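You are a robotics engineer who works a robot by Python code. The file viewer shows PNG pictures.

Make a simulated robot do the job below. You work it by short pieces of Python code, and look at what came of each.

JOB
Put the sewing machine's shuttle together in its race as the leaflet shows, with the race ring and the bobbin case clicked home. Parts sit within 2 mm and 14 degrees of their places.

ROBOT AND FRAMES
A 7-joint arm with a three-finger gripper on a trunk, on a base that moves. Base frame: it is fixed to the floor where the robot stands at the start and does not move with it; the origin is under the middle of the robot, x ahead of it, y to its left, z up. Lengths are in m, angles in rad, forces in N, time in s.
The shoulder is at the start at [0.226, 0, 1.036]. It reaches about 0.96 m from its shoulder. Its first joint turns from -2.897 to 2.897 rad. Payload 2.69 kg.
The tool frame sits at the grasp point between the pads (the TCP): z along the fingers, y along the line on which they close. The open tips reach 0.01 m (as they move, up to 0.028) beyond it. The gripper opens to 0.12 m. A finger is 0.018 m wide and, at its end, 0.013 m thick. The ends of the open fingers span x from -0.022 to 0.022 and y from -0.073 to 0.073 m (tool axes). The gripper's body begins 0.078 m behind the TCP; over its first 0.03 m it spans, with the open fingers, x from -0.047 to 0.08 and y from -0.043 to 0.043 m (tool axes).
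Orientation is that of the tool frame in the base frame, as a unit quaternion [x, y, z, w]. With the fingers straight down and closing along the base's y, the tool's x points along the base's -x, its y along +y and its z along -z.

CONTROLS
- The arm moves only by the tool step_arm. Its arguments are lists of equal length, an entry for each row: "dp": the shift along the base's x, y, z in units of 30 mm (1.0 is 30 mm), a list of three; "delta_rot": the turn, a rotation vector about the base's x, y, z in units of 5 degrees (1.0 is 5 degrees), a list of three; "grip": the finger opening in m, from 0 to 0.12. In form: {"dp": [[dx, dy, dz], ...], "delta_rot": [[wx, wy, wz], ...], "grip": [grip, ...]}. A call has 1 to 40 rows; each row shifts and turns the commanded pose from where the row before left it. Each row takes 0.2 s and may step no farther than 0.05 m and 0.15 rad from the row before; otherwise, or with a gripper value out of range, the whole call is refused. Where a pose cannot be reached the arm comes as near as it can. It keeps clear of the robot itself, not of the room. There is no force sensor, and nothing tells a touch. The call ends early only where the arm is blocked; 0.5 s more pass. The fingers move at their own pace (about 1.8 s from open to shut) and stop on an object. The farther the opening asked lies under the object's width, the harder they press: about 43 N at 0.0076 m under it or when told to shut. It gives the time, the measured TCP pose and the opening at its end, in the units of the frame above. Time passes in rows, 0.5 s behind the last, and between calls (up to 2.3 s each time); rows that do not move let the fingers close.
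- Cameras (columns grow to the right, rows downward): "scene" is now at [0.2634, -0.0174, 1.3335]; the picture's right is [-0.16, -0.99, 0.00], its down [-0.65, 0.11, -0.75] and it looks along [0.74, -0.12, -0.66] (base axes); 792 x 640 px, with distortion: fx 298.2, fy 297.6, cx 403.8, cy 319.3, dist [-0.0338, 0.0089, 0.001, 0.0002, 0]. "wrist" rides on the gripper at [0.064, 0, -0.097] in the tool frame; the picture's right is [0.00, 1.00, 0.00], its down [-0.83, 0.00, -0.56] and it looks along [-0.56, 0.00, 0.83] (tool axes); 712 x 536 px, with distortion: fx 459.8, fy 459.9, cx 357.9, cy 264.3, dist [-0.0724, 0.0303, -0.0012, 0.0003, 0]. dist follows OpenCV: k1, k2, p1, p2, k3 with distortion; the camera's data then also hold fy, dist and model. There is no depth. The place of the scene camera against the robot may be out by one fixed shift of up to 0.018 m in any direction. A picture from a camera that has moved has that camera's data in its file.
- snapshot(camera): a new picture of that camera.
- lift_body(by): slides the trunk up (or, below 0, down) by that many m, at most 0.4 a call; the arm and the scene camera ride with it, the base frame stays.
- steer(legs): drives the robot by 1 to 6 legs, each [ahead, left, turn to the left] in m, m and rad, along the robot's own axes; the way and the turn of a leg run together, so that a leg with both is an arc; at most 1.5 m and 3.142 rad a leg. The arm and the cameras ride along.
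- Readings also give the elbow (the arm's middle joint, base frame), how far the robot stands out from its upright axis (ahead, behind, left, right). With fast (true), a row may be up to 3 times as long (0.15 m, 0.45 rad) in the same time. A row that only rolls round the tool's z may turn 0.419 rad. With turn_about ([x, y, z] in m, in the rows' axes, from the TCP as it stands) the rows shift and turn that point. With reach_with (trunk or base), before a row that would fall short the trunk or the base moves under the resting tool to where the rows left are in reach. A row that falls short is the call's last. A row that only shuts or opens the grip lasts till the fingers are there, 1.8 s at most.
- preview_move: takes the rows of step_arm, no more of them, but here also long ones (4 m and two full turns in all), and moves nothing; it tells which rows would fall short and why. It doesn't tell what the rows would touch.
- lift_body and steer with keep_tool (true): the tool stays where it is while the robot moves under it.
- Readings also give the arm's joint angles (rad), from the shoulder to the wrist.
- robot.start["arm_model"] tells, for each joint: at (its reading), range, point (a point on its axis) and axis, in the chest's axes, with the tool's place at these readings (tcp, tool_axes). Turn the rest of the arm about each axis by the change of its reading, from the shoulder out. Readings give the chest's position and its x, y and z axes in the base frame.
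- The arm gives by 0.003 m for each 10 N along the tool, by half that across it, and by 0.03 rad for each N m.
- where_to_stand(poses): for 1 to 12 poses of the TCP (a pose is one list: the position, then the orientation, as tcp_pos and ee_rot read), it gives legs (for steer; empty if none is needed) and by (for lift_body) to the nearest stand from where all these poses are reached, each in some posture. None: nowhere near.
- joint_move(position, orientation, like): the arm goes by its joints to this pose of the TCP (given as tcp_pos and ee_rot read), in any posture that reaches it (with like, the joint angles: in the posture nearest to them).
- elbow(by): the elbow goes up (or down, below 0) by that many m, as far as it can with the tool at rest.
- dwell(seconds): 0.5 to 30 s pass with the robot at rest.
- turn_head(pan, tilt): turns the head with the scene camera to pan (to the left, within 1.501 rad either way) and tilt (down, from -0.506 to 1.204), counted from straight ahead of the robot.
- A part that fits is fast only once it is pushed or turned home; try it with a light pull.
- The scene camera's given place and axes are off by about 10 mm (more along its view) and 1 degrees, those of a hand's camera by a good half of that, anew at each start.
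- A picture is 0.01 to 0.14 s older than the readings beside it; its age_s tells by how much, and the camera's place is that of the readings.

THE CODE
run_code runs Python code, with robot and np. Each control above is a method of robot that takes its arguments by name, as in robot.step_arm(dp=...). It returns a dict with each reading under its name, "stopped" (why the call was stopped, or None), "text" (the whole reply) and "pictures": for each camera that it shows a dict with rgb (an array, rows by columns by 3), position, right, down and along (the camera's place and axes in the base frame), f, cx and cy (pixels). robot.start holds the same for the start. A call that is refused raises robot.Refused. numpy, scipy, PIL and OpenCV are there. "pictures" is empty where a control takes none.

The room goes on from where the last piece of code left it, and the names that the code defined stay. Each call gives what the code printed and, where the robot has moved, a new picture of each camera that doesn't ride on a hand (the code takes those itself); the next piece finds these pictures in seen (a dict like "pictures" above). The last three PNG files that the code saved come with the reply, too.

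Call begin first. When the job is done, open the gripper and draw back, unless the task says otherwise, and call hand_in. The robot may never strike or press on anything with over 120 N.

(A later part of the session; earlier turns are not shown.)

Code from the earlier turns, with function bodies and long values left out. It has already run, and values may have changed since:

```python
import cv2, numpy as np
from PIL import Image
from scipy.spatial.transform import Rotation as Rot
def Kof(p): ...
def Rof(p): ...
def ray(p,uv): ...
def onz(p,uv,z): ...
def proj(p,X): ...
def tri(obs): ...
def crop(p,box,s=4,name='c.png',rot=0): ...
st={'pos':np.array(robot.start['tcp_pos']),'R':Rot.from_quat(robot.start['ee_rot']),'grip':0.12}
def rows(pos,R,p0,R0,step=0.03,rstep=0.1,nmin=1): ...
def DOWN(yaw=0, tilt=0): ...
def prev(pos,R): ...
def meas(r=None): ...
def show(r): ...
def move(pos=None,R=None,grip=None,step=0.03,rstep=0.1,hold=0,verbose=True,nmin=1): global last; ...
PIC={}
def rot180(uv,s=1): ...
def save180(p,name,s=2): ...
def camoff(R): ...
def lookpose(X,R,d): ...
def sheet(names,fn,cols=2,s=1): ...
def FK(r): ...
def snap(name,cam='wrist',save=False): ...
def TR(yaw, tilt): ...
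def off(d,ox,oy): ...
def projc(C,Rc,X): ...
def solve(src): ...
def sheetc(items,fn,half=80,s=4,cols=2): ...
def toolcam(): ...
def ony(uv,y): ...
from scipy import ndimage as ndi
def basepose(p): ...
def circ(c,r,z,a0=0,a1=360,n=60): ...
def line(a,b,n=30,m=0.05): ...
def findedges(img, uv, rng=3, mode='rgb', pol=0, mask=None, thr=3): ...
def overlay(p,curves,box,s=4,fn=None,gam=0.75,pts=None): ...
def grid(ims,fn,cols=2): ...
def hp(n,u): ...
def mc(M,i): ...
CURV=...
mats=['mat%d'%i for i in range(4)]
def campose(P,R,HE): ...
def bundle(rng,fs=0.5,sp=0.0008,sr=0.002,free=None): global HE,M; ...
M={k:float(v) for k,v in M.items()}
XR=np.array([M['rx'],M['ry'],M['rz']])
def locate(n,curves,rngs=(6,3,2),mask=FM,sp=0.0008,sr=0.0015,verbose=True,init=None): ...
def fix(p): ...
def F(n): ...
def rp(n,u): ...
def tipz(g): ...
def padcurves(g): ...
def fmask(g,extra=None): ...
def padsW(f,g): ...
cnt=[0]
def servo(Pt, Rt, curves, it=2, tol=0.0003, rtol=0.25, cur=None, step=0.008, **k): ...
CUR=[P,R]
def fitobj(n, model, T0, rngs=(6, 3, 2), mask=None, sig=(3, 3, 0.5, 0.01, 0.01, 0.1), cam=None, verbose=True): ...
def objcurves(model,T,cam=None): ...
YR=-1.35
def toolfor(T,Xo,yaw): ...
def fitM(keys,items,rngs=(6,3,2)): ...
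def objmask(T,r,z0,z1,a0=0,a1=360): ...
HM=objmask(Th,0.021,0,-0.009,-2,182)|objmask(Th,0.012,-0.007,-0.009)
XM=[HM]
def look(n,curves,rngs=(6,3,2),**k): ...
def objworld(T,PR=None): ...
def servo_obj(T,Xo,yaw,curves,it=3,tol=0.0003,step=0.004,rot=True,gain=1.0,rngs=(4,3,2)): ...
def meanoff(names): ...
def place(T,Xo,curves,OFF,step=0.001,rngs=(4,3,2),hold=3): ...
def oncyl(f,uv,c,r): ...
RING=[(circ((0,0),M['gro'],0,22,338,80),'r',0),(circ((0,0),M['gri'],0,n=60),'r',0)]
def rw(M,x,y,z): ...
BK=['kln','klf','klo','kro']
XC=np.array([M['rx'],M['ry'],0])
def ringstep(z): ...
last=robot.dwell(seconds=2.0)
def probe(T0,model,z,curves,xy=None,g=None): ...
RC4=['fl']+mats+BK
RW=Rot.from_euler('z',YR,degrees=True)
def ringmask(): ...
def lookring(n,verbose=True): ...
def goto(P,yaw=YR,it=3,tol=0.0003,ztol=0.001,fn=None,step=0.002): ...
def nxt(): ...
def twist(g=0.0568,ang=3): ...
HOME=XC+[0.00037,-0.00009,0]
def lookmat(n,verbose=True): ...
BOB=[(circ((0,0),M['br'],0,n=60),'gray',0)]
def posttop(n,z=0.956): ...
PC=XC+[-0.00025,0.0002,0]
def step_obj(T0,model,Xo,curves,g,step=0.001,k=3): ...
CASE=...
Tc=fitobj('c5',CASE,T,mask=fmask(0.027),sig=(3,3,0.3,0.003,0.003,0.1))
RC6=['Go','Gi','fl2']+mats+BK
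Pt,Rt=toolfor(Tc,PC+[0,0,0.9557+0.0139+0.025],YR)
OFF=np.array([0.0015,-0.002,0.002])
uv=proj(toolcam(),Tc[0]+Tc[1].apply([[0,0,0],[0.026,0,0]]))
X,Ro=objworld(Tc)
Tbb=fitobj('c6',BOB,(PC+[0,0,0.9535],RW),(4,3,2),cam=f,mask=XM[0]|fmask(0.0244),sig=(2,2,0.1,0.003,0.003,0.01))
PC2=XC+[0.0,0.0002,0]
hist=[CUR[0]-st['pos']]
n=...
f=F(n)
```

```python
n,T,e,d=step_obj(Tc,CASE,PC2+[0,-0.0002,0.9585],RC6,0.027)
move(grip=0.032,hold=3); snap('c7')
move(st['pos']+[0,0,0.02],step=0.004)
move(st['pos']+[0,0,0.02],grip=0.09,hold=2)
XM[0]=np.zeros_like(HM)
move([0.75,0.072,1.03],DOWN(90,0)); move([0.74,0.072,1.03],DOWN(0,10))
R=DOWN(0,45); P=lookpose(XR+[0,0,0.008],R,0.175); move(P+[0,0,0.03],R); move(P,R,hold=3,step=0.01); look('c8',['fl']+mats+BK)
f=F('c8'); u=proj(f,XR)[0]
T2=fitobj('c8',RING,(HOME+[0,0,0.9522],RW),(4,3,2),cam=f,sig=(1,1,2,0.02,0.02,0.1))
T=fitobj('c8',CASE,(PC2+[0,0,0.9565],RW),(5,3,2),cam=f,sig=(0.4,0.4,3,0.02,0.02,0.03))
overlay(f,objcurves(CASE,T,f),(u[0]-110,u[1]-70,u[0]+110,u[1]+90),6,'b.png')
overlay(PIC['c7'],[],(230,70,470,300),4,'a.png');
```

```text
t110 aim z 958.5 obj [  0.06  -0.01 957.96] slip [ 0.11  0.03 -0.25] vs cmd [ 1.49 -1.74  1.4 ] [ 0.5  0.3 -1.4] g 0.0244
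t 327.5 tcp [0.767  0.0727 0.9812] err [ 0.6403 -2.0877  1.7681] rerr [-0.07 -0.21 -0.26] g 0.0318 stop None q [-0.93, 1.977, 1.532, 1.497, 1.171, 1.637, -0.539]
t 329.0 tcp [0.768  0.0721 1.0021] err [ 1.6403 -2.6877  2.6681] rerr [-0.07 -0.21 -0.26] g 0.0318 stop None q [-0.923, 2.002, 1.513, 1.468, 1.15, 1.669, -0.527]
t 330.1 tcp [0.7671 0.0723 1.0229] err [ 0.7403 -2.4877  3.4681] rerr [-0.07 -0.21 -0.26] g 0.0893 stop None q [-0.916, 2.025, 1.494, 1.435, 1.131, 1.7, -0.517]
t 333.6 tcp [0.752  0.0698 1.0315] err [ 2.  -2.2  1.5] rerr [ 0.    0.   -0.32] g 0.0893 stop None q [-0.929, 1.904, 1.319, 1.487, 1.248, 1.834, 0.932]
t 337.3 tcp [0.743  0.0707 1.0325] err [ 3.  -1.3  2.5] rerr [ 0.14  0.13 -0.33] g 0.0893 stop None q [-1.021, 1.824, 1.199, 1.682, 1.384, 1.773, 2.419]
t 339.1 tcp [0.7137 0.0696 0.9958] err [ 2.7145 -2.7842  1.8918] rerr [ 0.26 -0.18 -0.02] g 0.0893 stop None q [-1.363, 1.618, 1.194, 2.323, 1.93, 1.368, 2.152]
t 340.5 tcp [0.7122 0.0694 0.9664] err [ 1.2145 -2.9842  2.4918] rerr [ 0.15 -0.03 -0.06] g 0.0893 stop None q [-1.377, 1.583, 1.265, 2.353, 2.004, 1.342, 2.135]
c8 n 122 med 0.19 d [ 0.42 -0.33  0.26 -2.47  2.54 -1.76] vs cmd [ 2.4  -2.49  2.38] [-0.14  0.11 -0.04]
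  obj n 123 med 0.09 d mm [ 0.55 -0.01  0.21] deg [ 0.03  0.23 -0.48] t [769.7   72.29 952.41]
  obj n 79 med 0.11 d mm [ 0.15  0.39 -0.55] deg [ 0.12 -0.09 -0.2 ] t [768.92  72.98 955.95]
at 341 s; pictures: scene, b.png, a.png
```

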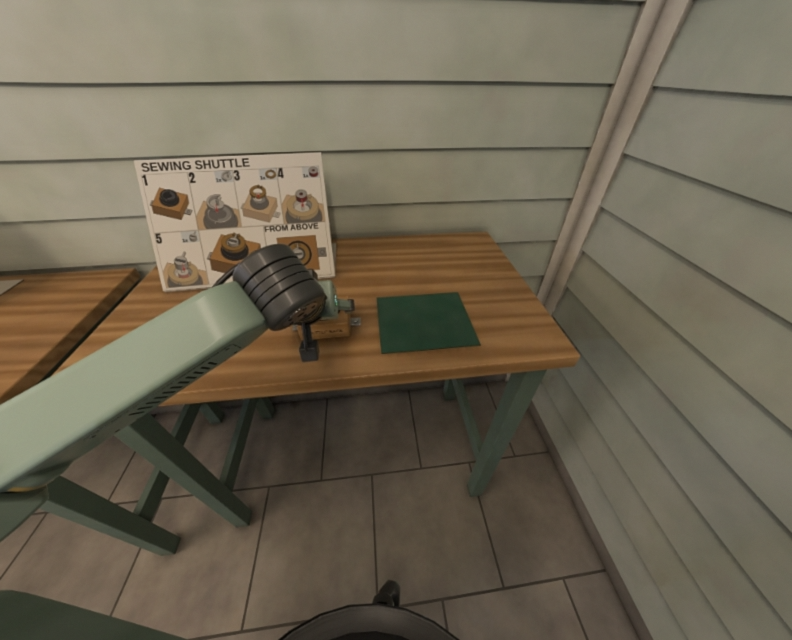

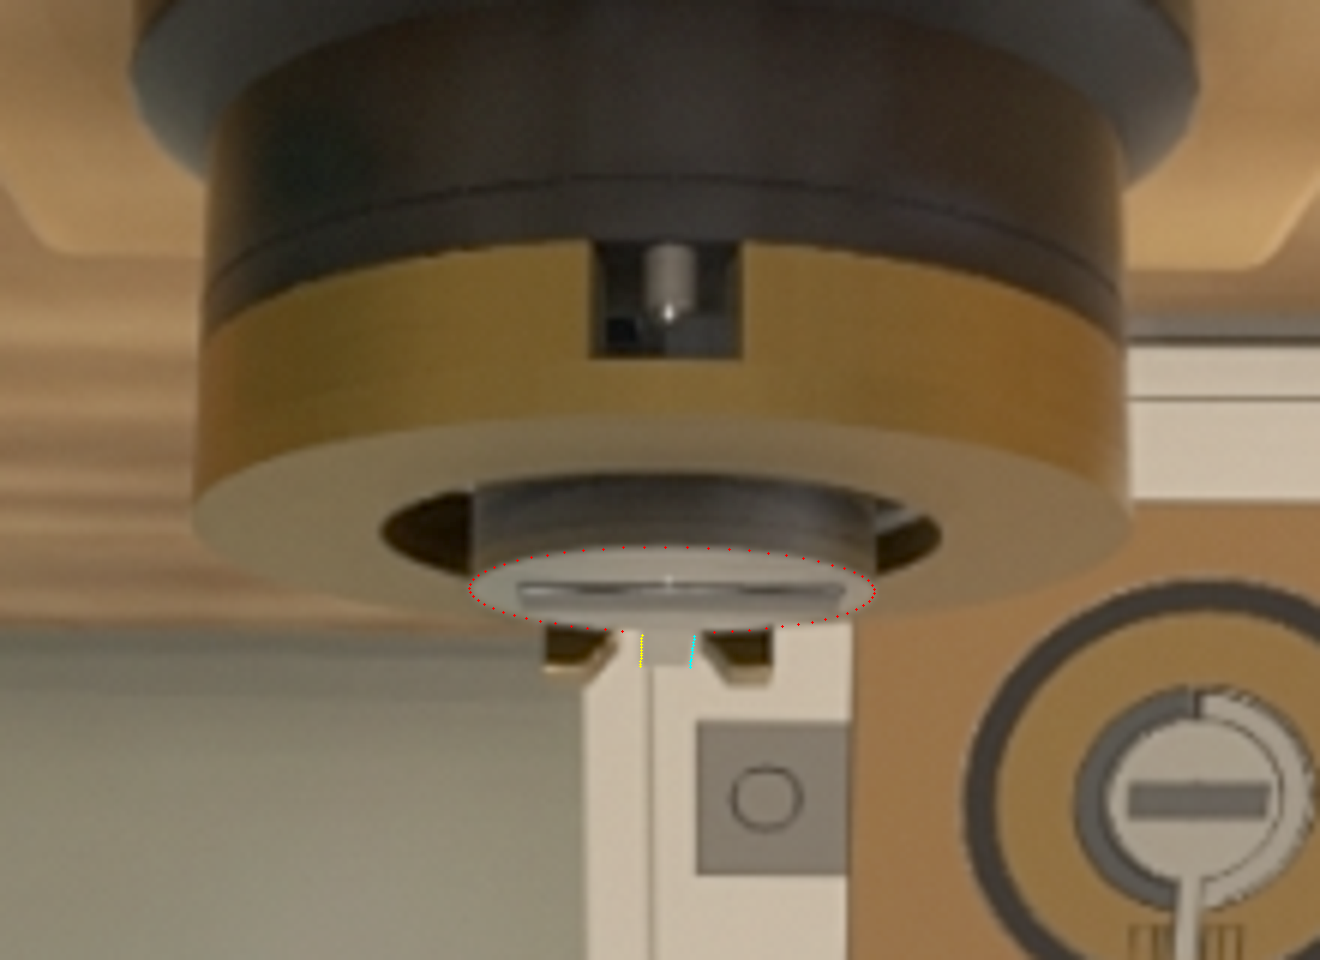

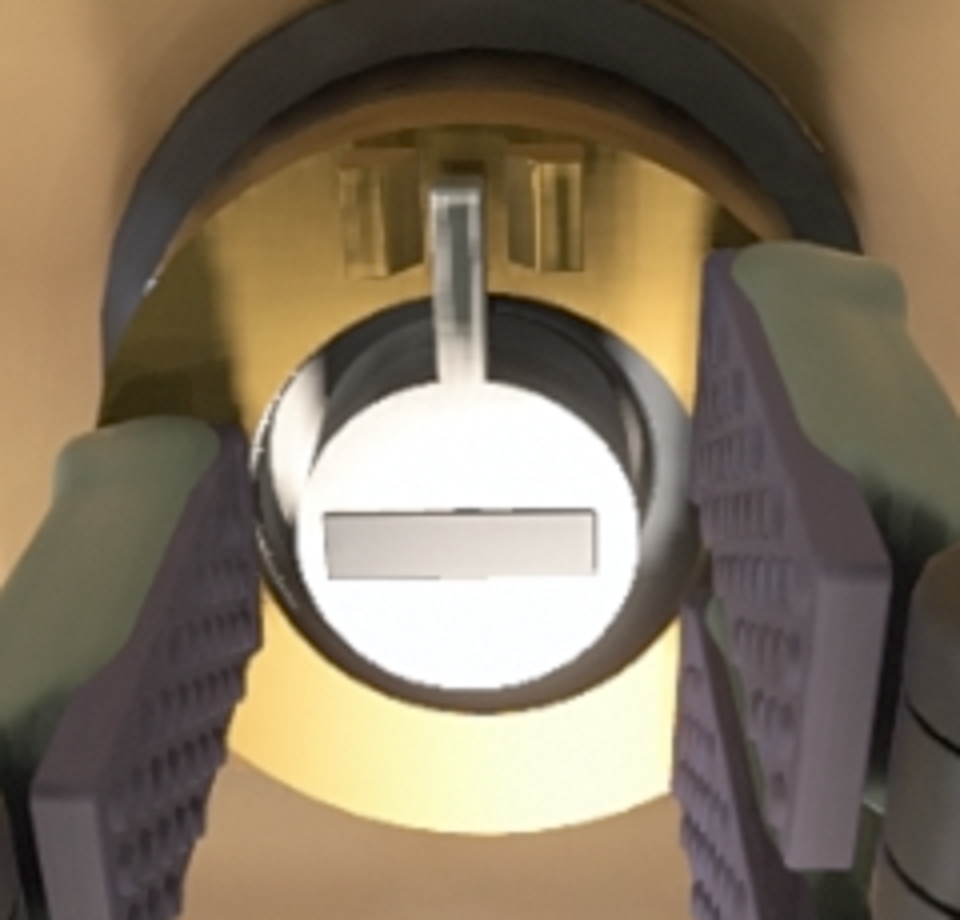

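```python
def lookall(n,verbose=True):
    snap(n); g=last['grip_width']
    P,R=basepose(PIC[n])
    cm=objmask((R.inv().apply(XC+[0,0,0.956]-P),R.inv()*RW),0.0125,0,-0.004)
    CUR[:]=locate(n,RC4,(4,2),mask=fmask(g)|ringmask(),verbose=False); f=F(n)
    try:
        Tr=fitobj(n,RING,(HOME+[0,0,0.9522],RW),(4,2),mask=fmask(g+0.001)|cm,cam=f,sig=(2,2,0.05,0.001,0.001,0.05),verbose=False)
        Tk=fitobj(n,CASE,(XC+[0,0.0003,0.956],RW),(5,3,2),mask=fmask(g+0.001),cam=f,sig=(2,2,0.1,0.002,0.002,0.05),verbose=False)
    except Exception as ex:
        print('nofit'); Tr=Tk=(XC,RW)
    P,R=CUR
    if verbose: print(n,'tcp',((P-XC)*1000).round(2),'vs cmd',((P-st['pos'])*1000).round(2),'ring',((Tr[0]-XC)*1000).round(2),np.degrees(Tr[1].as_rotvec()[2]).round(2),'case',((Tk[0]-XC)*1000).round(2),np.degrees(Tk[1].as_rotvec()[2]).round(2),'g',g)
    return Tr,Tk
move(st['pos']+[0,0,0.05],verbose=False)
move([M['rx']-0.004,M['ry']+0.002,1.015],DOWN(YR,0),grip=0.07,verbose=False)
move([M['rx']-0.0045,M['ry']+0.002,0.989],hold=3,step=0.006,verbose=False)
lookall('k0')
move(grip=0.008,hold=2,verbose=False); lookall('k1')
goto(XC+[-0.0022,0.0003,0.987],it=3,tol=0.0005,fn=lookall)
zc=st['pos'][2]-(CUR[0][2]-0.9834)
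for dz in [0.0,-0.003,-0.0065]:
    move([st['pos'][0],st['pos'][1],zc+dz],hold=4,step=0.001,verbose=False); lookall(nxt())
n1='t%d'%cnt[0]
move(st['pos']+[0,0,0.012],hold=1,step=0.0015,verbose=False)
move(grip=0.07,hold=2,verbose=False); Tr,Tk=lookall('k2')
grid([overlay(PIC[n1],[],(240,70,460,290),3),overlay(PIC['k2'],objcurves(CASE,Tk,F('k2'))+objcurves(RING,Tr,F('k2')),(240,70,460,290),3)],'a.png')
```

```text
k0 tcp [ -1.56   0.52 991.59] vs cmd [ 2.94 -1.48  2.59] ring [  0.3   -0.05 952.18] -1.02 case [ -0.18   0.68 955.97] -1.6 g 0.07
k1 tcp [ -1.51   0.48 991.61] vs cmd [ 2.99 -1.52  2.61] ring [  0.34  -0.13 952.19] -3.26 case [ -0.19   0.57 956.  ] -1.62 g 0.0072
goto err [ 0.58  0.29 -0.45] tries 3
t114 tcp [ -1.77   0.41 983.08] vs cmd [ 2.61 -2.22  1.35] ring [  0.41  -0.13 952.19] -1.24 case [ -0.11   0.6  956.  ] -1.61 g 0.0072
t115 tcp [ -2.09  -0.01 982.45] vs cmd [ 2.29 -2.65  3.72] ring [  0.38  -0.11 952.19] -2.87 case [ -0.14   0.18 956.  ] -1.72 g 0.0072
t116 tcp [ -2.09  -0.02 982.34] vs cmd [ 2.29 -2.66  7.11] ring [  0.37  -0.1  952.19] -3.26 case [ -0.15   0.16 956.01] -1.72 g 0.0072
k2 tcp [ -2.06   1.35 989.25] vs cmd [ 2.32 -1.28  2.02] ring [  0.32  -0.09 952.19] -0.82 case [  0.07   0.32 956.01] -1.32 g 0.0703
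at 358 s; pictures: scene, a.png
```

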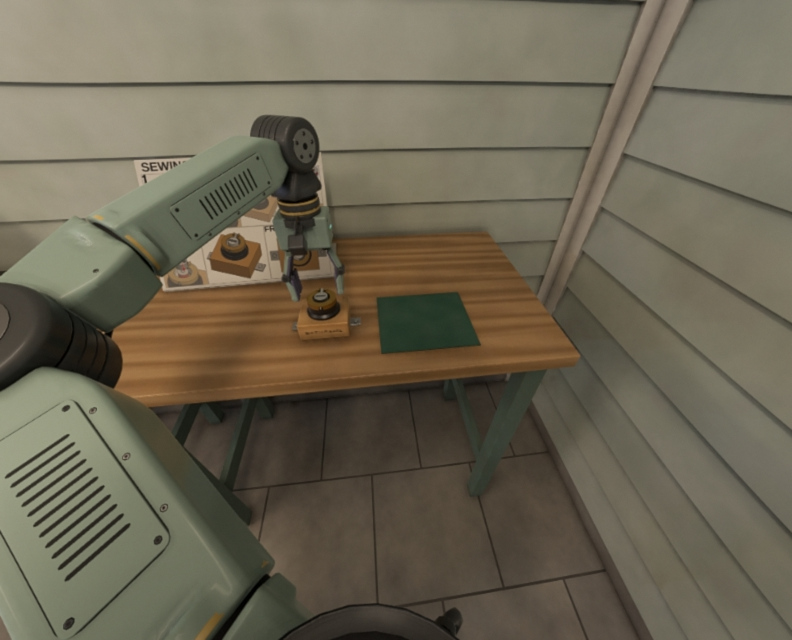

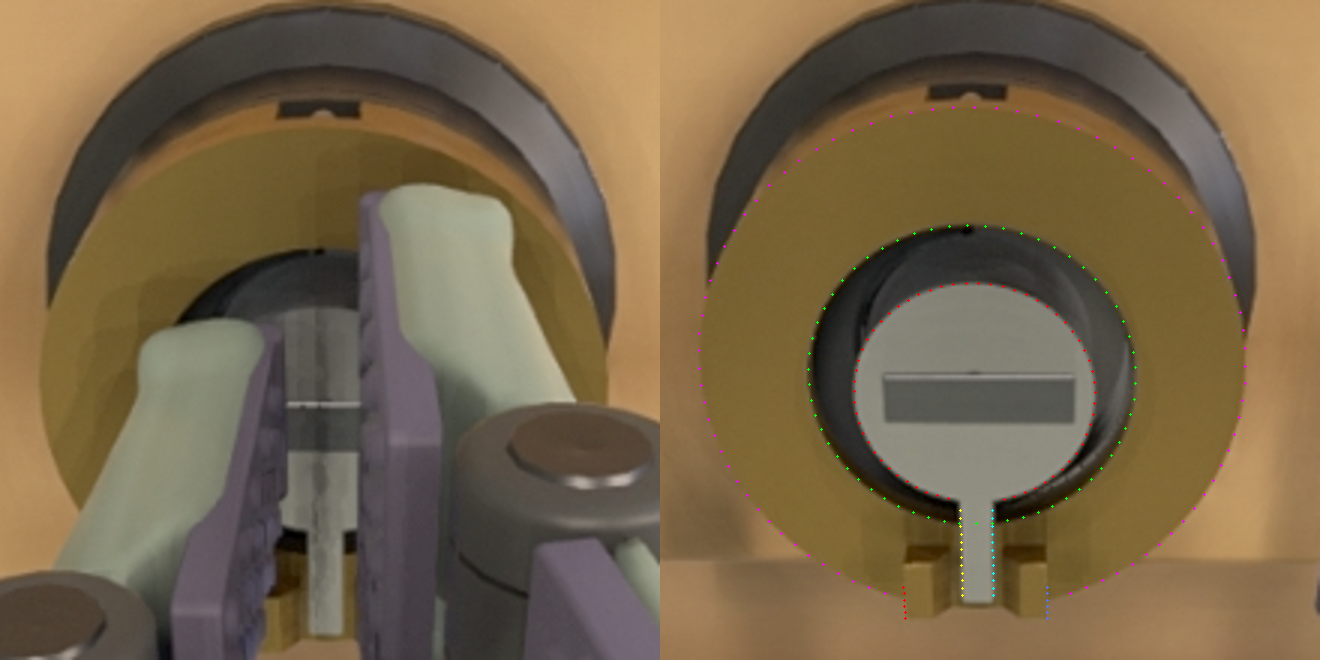

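```python
def topview(n):
    move([st['pos'][0],st['pos'][1],1.03],verbose=False)
    move([0.76,0.072,1.03],DOWN(90,0),grip=0.10,verbose=False); move([0.765,0.072,1.03],TR(180,15),verbose=False)
    R=TR(180,33.7); move(lookpose(XC+[0,0.004,0.955],R,0.15),R,hold=3,step=0.01,verbose=False)
    snap(n); locate(n,['Go','Gi']+mats+BK,(5,3,2),mask=fmask(0.1))
    f=F(n); Tk=fitobj(n,CASE,(XC+[0,0.0003,0.956],RW),(5,3,2),cam=f,sig=(2,2,0.1,0.002,0.002,0.05),verbose=False)
    print('case',((Tk[0]-XC)*1000).round(2),np.degrees(Tk[1].as_rotvec()[2]).round(2))
def rect(n,z,half=0.032,px=20,gam=0.55):
    f=F(n); k=int(half*1000*px); a=(np.arange(2*k)-k+.5)/px/1000
    Y,X=np.meshgrid(-a,-a); P=np.stack([X,Y,np.zeros_like(X)],-1).reshape(-1,3); P=RW.apply(P)+XC+[0,0,z]
    uv=projc(f['position'],Rof(f),P).reshape(2*k,2*k,2).astype(np.float32)
    im=cv2.remap(f['rgb'],uv[...,0],uv[...,1],cv2.INTER_CUBIC)
    return (255*(im/255.)**gam).astype(np.uint8)
topview('v1')
Image.fromarray(rect('v1',0.947,px=16)).save('a.png')
```

```text
v1 n 167 med 0.14 d [ 1.5   0.32  1.16 -1.3   2.45 -1.78] vs cmd [ 1.46 -0.32  0.98] [-0.06  0.11  0.01]
case [  0.17   0.3  956.01] -1.51
at 368 s; pictures: scene, a.png
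```

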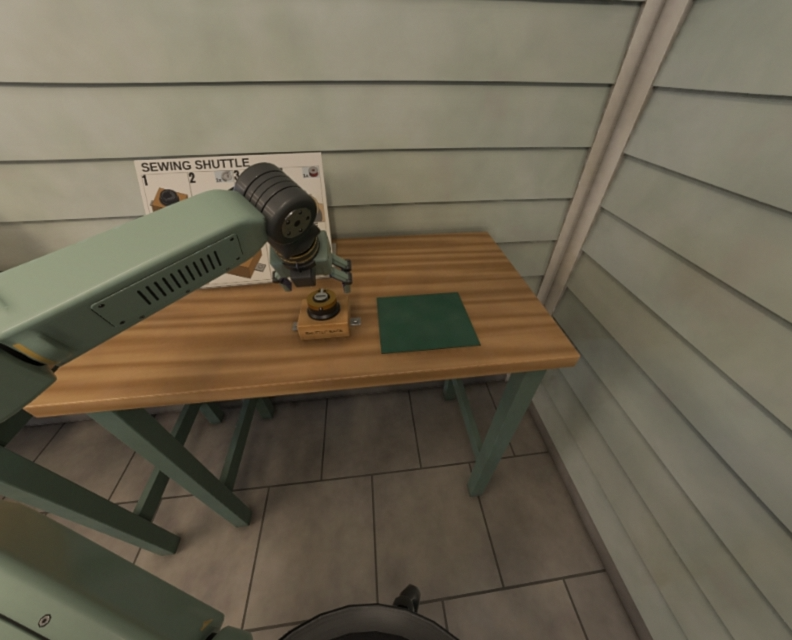

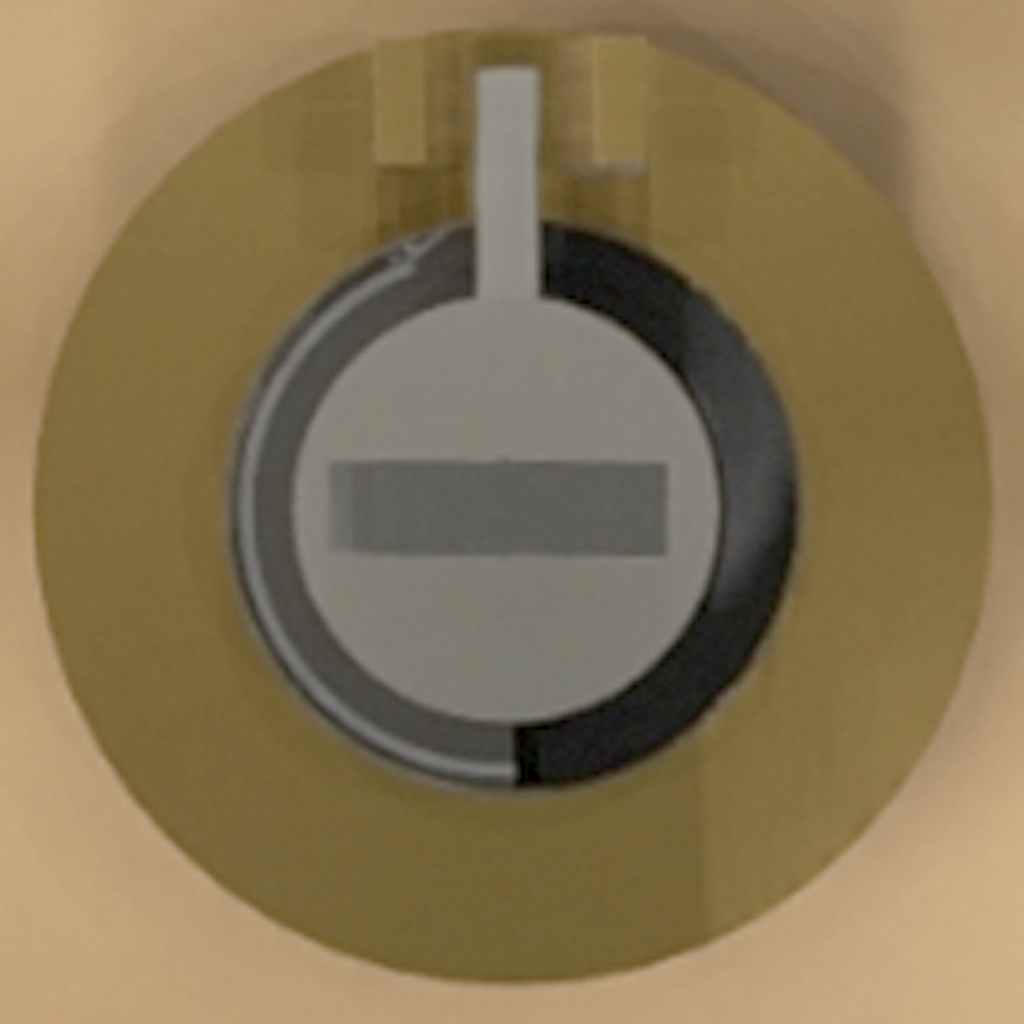

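```python
def backto0():
    move(st['pos']+[0,0,0.04],verbose=False)
    move([0.765,0.072,1.03],TR(180,0),verbose=False); move([0.76,0.072,1.03],DOWN(90,0),verbose=False)
    move([M['rx']-0.002,M['ry']+0.002,1.02],DOWN(YR,0),verbose=False)
backto0()
move([M['rx']-0.0025,M['ry']+0.0015,0.987],grip=0.034,hold=3,step=0.006,verbose=False)
Tr,Tk=lookall(nxt())
goto(np.array([Tk[0][0],Tk[0][1]-0.00068,0.9812]),it=6,tol=0.00035,ztol=0.0005,fn=lookall,step=0.001)
move(grip=0.028,hold=1,verbose=False); lookall(nxt())
move(grip=0.0236,hold=4,verbose=False); lookall('w0')
move(R=DOWN(YR-2.5,0),hold=2,rstep=0.01,verbose=False); lookall('w1'); print('   hand yaw',np.degrees((CUR[1]*DOWN(0,0).inv()).as_rotvec()).round(2))
move(grip=0.032,hold=3,verbose=False); lookall('w2')
grid([overlay(PIC[n],[],(260,100,440,280),4,gam=0.55) for n in ['w0','w1']],'a.png')
```

```text
t117 tcp [ -0.32  -2.19 987.54] vs cmd [ 2.18 -3.69  0.54] ring [  0.28  -0.08 952.19] -0.82 case [  0.03   0.33 955.98] -1.33 g 0.0336
goto err [ 0.01  0.18 -0.03] tries 3
t121 tcp [  0.04  -0.19 981.14] vs cmd [ 2.21 -3.25  1.69] ring [  0.4   -0.11 952.19] -1.33 case [  0.16   0.32 955.99] -1.41 g 0.0275
w0 tcp [  0.05  -0.34 981.39] vs cmd [ 2.21 -3.4   1.94] ring [  0.4   -0.11 952.19] -1.14 case [  0.23   0.42 955.99] -1.4 g 0.0239
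w1 tcp [ -0.72  -0.1  981.79] vs cmd [ 1.45 -3.17  2.34] ring [  0.34  -0.07 952.19] -1.15 case [  0.11   0.45 956.02] -2.79 g 0.0239
   hand yaw [-0.24  0.34 -4.  ]
w2 tcp [ -0.73   0.05 981.81] vs cmd [ 1.43 -3.02  2.35] ring [  0.33  -0.06 952.19] -1.2 case [  0.09   0.33 955.99] -2.89 g 0.0318
at 388 s; pictures: scene, a.png
```

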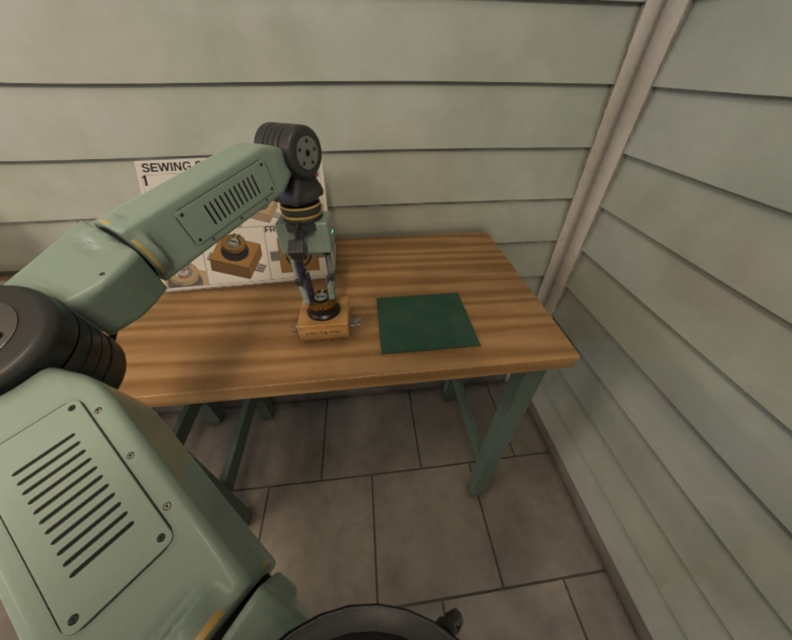

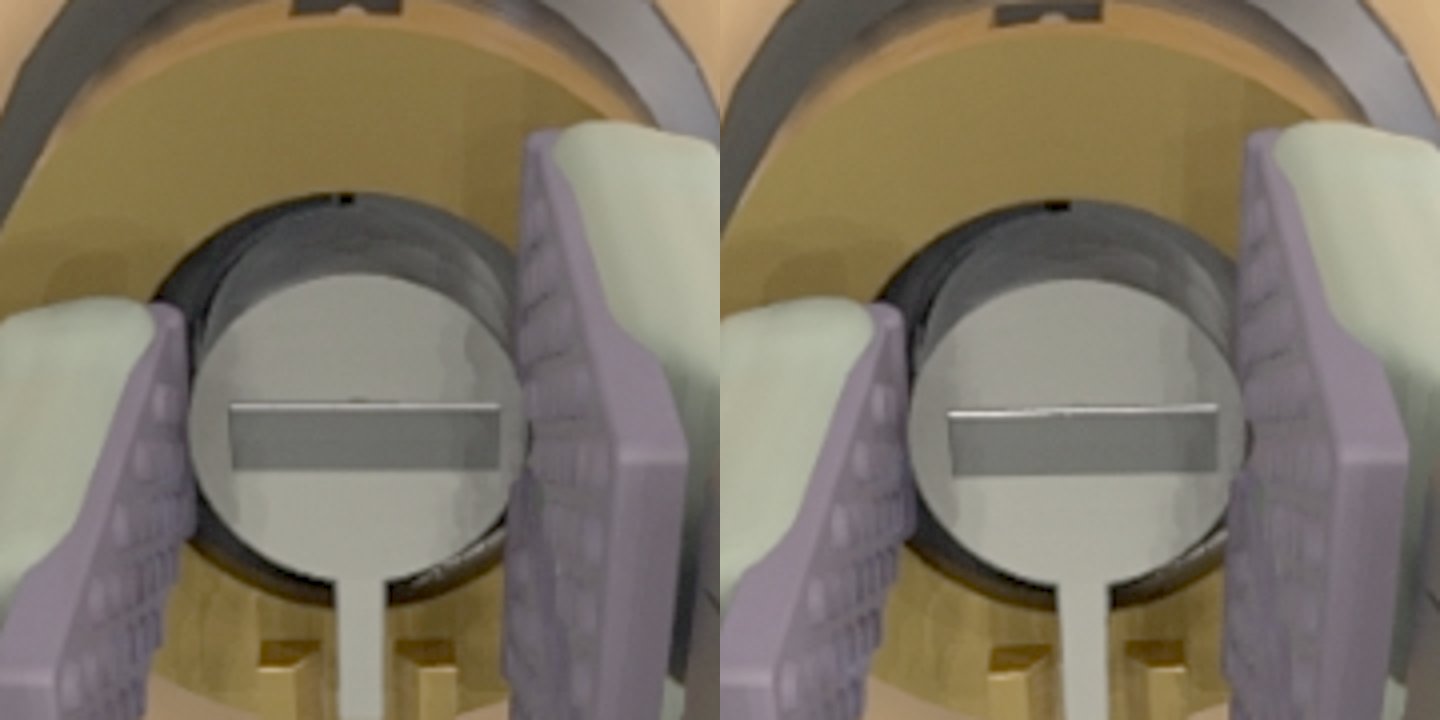

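```python
move(st['pos']+[0,0,0.02],step=0.004,verbose=False)
topview('v2')
a,b=rect('v1',0.946,half=0.022,px=16),rect('v2',0.946,half=0.022,px=16)
grid([a,b],'a.png')
def hookang(n):
    f=F(n); g=f['rgb'].astype(float).mean(2); out=[]
    for r,z in [(0.0145,0.9422),(0.0152,0.9422),(0.0165,0.9492)]:
        ys=np.linspace(-0.0008,0.0025,133); P=RW.apply(np.stack([np.full_like(ys,-r),ys,0*ys],1))+XC+[0,0,z]
        uv=projc(f['position'],Rof(f),P); v=ndi.map_coordinates(g,[uv[:,1],uv[:,0]],order=3)
        ys=np.linspace(-0.002,0.0025,181); P=RW.apply(np.stack([np.full_like(ys,-r),ys,0*ys],1))+XC+[0,0,z]
        uv=projc(f['position'],Rof(f),P); v=ndi.map_coordinates(g,[uv[:,1],uv[:,0]],order=3)
        d=ndi.gaussian_filter1d(v,6,order=1); out.append(ys[np.argmax(d)]*1000)
    return np.round(out,2)
print(hookang('v1'),hookang('v2'))
```

```text
v2 n 183 med 0.2 d [ 0.78 -0.27 -0.16 -0.68  3.18  0.47] vs cmd [ 1.99 -2.92  1.06] [ 0.08  0.13 -0.17]
case [  0.17   0.34 955.99] -2.82
[ 0.   -0.02 -0.15] [0.33 0.3  0.23]
at 400 s; pictures: scene, a.png
```

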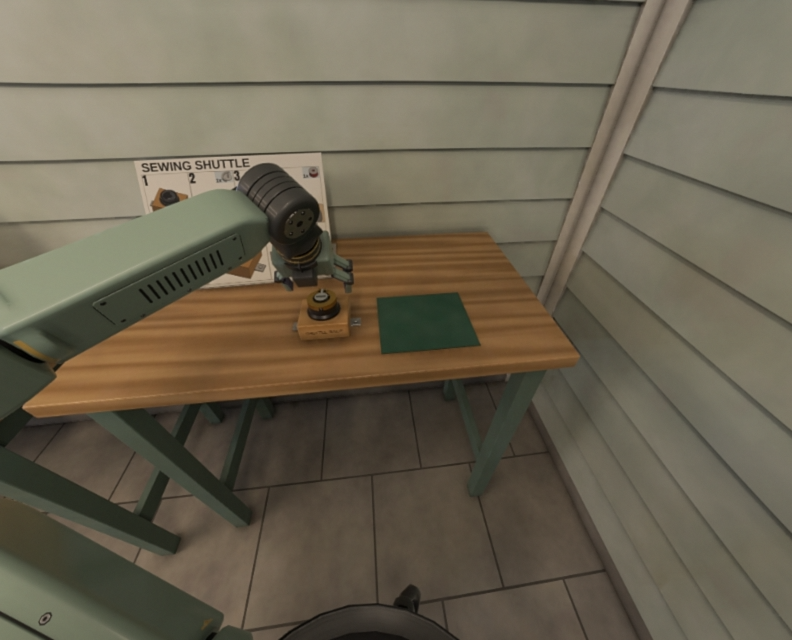

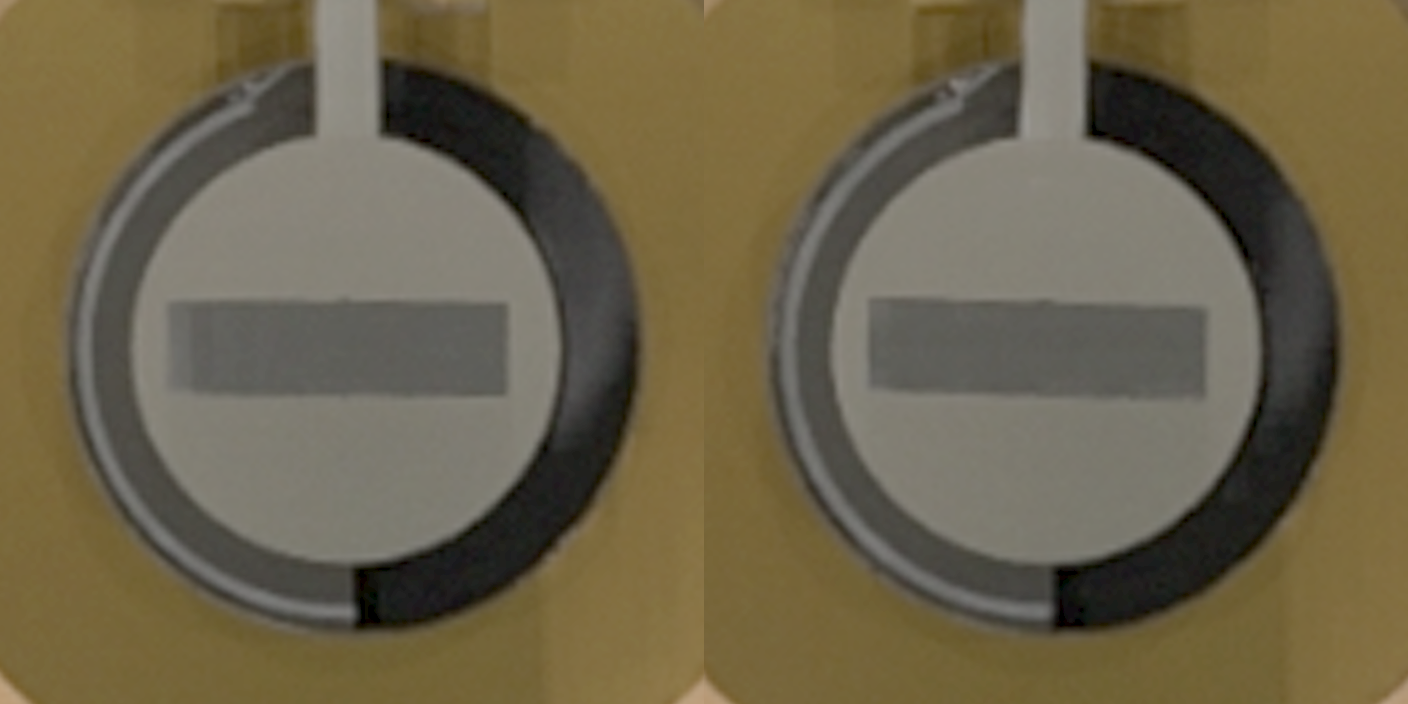

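```python
backto0()
move([M['rx']-0.002,M['ry']+0.0025,0.990],grip=0.037,hold=3,step=0.006,verbose=False)
lookall(nxt())
goto(HOME+[0,0,0.9825],it=3,tol=0.0006,fn=lookall,step=0.001)
zc=st['pos'][2]-(CUR[0][2]-0.98035)
move([st['pos'][0],st['pos'][1],zc-0.005],hold=4,step=0.0007,verbose=False); lookall(nxt())
move(st['pos']+[0,0,0.010],hold=1,step=0.001,verbose=False); lookall(nxt())
move(st['pos']+[0,0,0.02],step=0.005,verbose=False)
move(st['pos']+[0,0,0.02],grip=0.12,hold=5,verbose=False)
R=DOWN(0,0); move(lookpose(XC+[0,0,0.955],R,0.17),R,hold=3,step=0.01,verbose=False); Tr,Tk=lookall('z1')
R=DOWN(0,38); P=lookpose(XR+[0,0,0.008],R,0.18); move(P+[0,0,0.03],R,verbose=False); move(P,R,hold=3,step=0.01,verbose=False); look('z2',['fl']+mats+BK)
f=F('z2')
T2=fitobj('z2',RING,(HOME+[0,0,0.9522],RW),(4,3,2),cam=f,sig=(1,1,2,0.02,0.02,0.1))
T=fitobj('z2',CASE,(PC2+[0,0,0.956],RW),(5,3,2),cam=f,sig=(0.4,0.4,3,0.02,0.02,0.03))
ims=[]
for n in ['z1','z2']:
    u=proj(F(n),XR)[0]; ims.append(overlay(PIC[n],[],(u[0]-115,u[1]-110,u[0]+115,u[1]+120),3)[::-1,::-1][:690,:690])
grid(ims,'a.png')
```

```text
t122 tcp [ -0.51   0.06 993.35] vs cmd [ 1.49 -2.44  3.35] ring [  0.28  -0.05 952.19] -1.28 case [  0.05   0.33 955.99] -2.8 g 0.0366
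goto err [-0.32 -0.04  0.32] tries 3
t126 tcp [ -0.87  -0.21 980.32] vs cmd [ 1.03 -3.59  7.71] ring [  0.35  -0.1  952.19] -0.91 case [  0.12   0.29 955.99] -3.01 g 0.0366
t127 tcp [ -0.67   0.89 984.82] vs cmd [ 1.23 -2.49  2.2 ] ring [  0.36  -0.02 952.18] -0.81 case [  0.12   0.37 955.98] -2.93 g 0.0366
z1 tcp [ -28.74   -2.53 1000.66] vs cmd [ 1.78 -2.53  1.39] ring [  0.39  -0.1  952.17] -0.73 case [  0.12   0.27 956.01] -2.83 g 0.1198
z2 n 128 med 0.15 d [ 1.36 -0.55  1.14 -1.14  3.7  -2.46] vs cmd [ 1.45 -2.75  3.41] [-0.15  0.35 -0.22]
  obj n 143 med 0.08 d mm [ 0.26 -0.08  0.14] deg [0.07 0.45 0.46] t [769.4   72.22 952.34]
  obj n 72 med 0.07 d mm [0.14 0.04 0.12] deg [0.03 0.08 2.73] t [768.92  72.63 956.12]
at 428 s; pictures: scene, a.png
```

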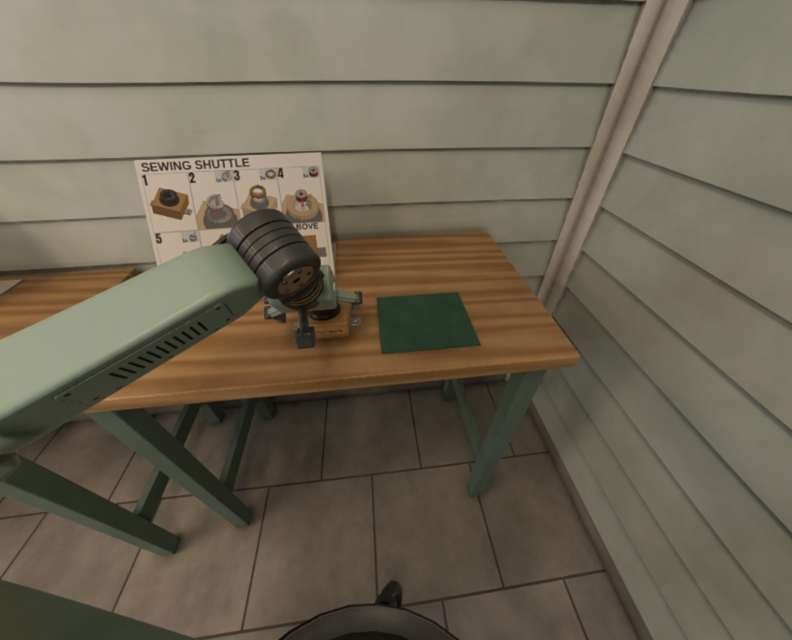

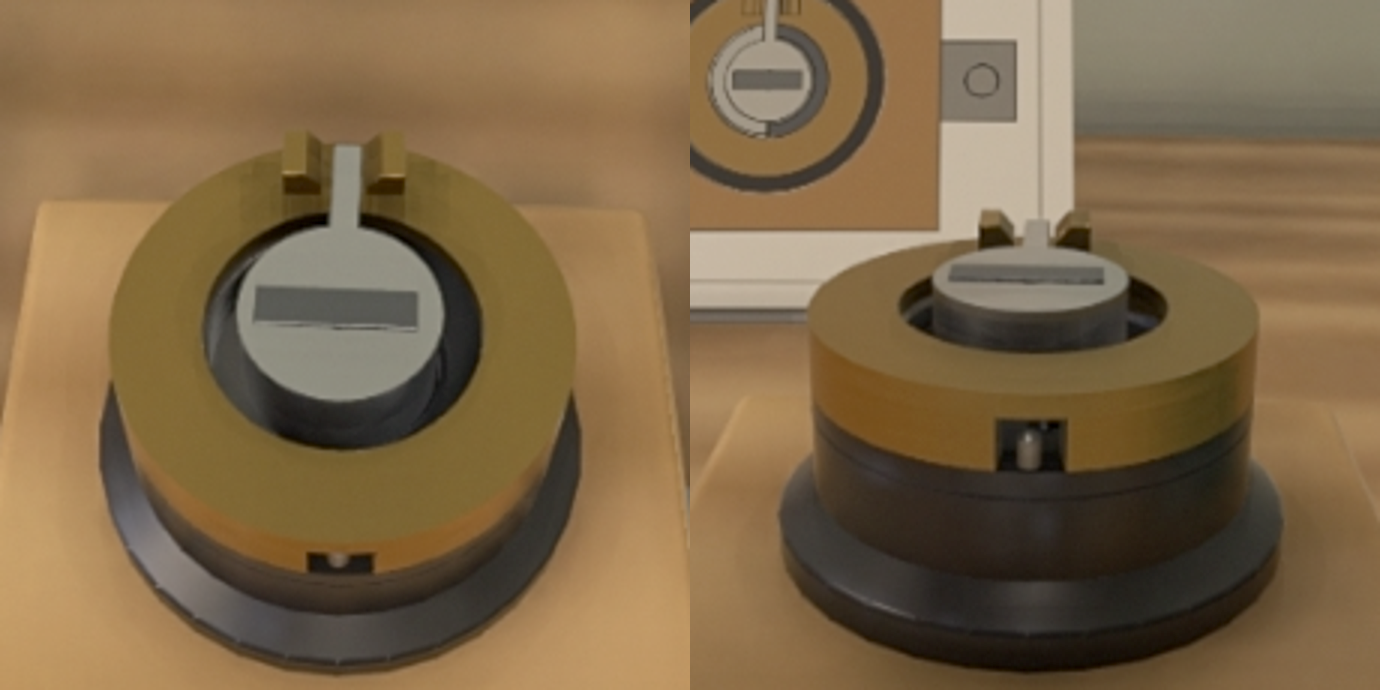

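```python
move(st['pos']+[-0.02,0,0.08],verbose=False)
move([0.62,-0.15,1.12],DOWN(0,10),hold=2)
p=snap('end'); save180(p,'a.png',1)
```

```text
t 431.7 tcp [ 0.6199 -0.1518  1.1229] err [-0.1 -1.8  2.9] rerr [ 0.15  0.02 -0.45] g 0.1198 stop None q [-0.688, 2.08, 1.059, 1.81, 1.101, 1.838, 1.836]
at 432 s; pictures: scene, a.png
```

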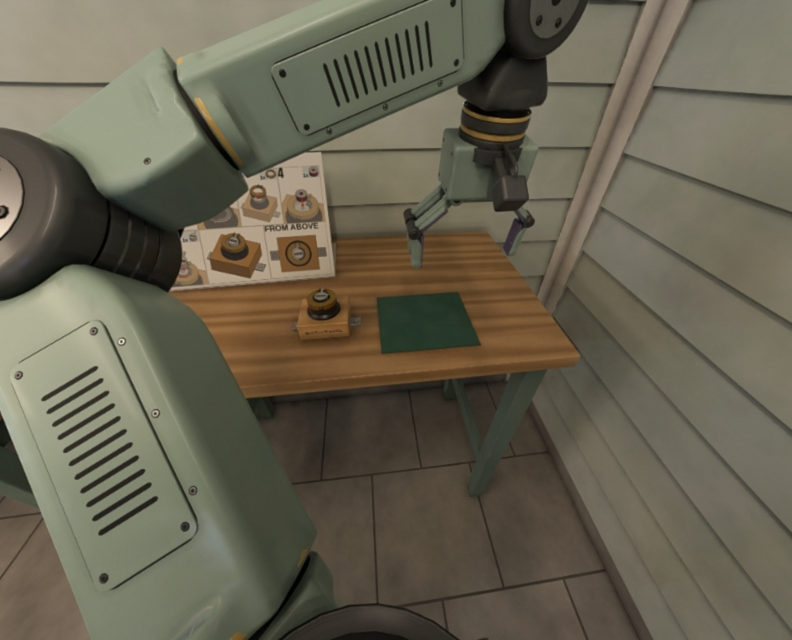

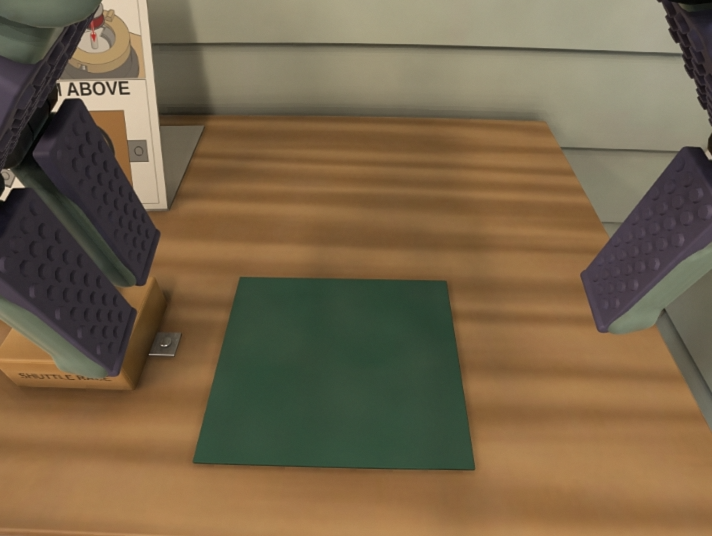

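Request:
hand_in()

```text
Handed in.
```

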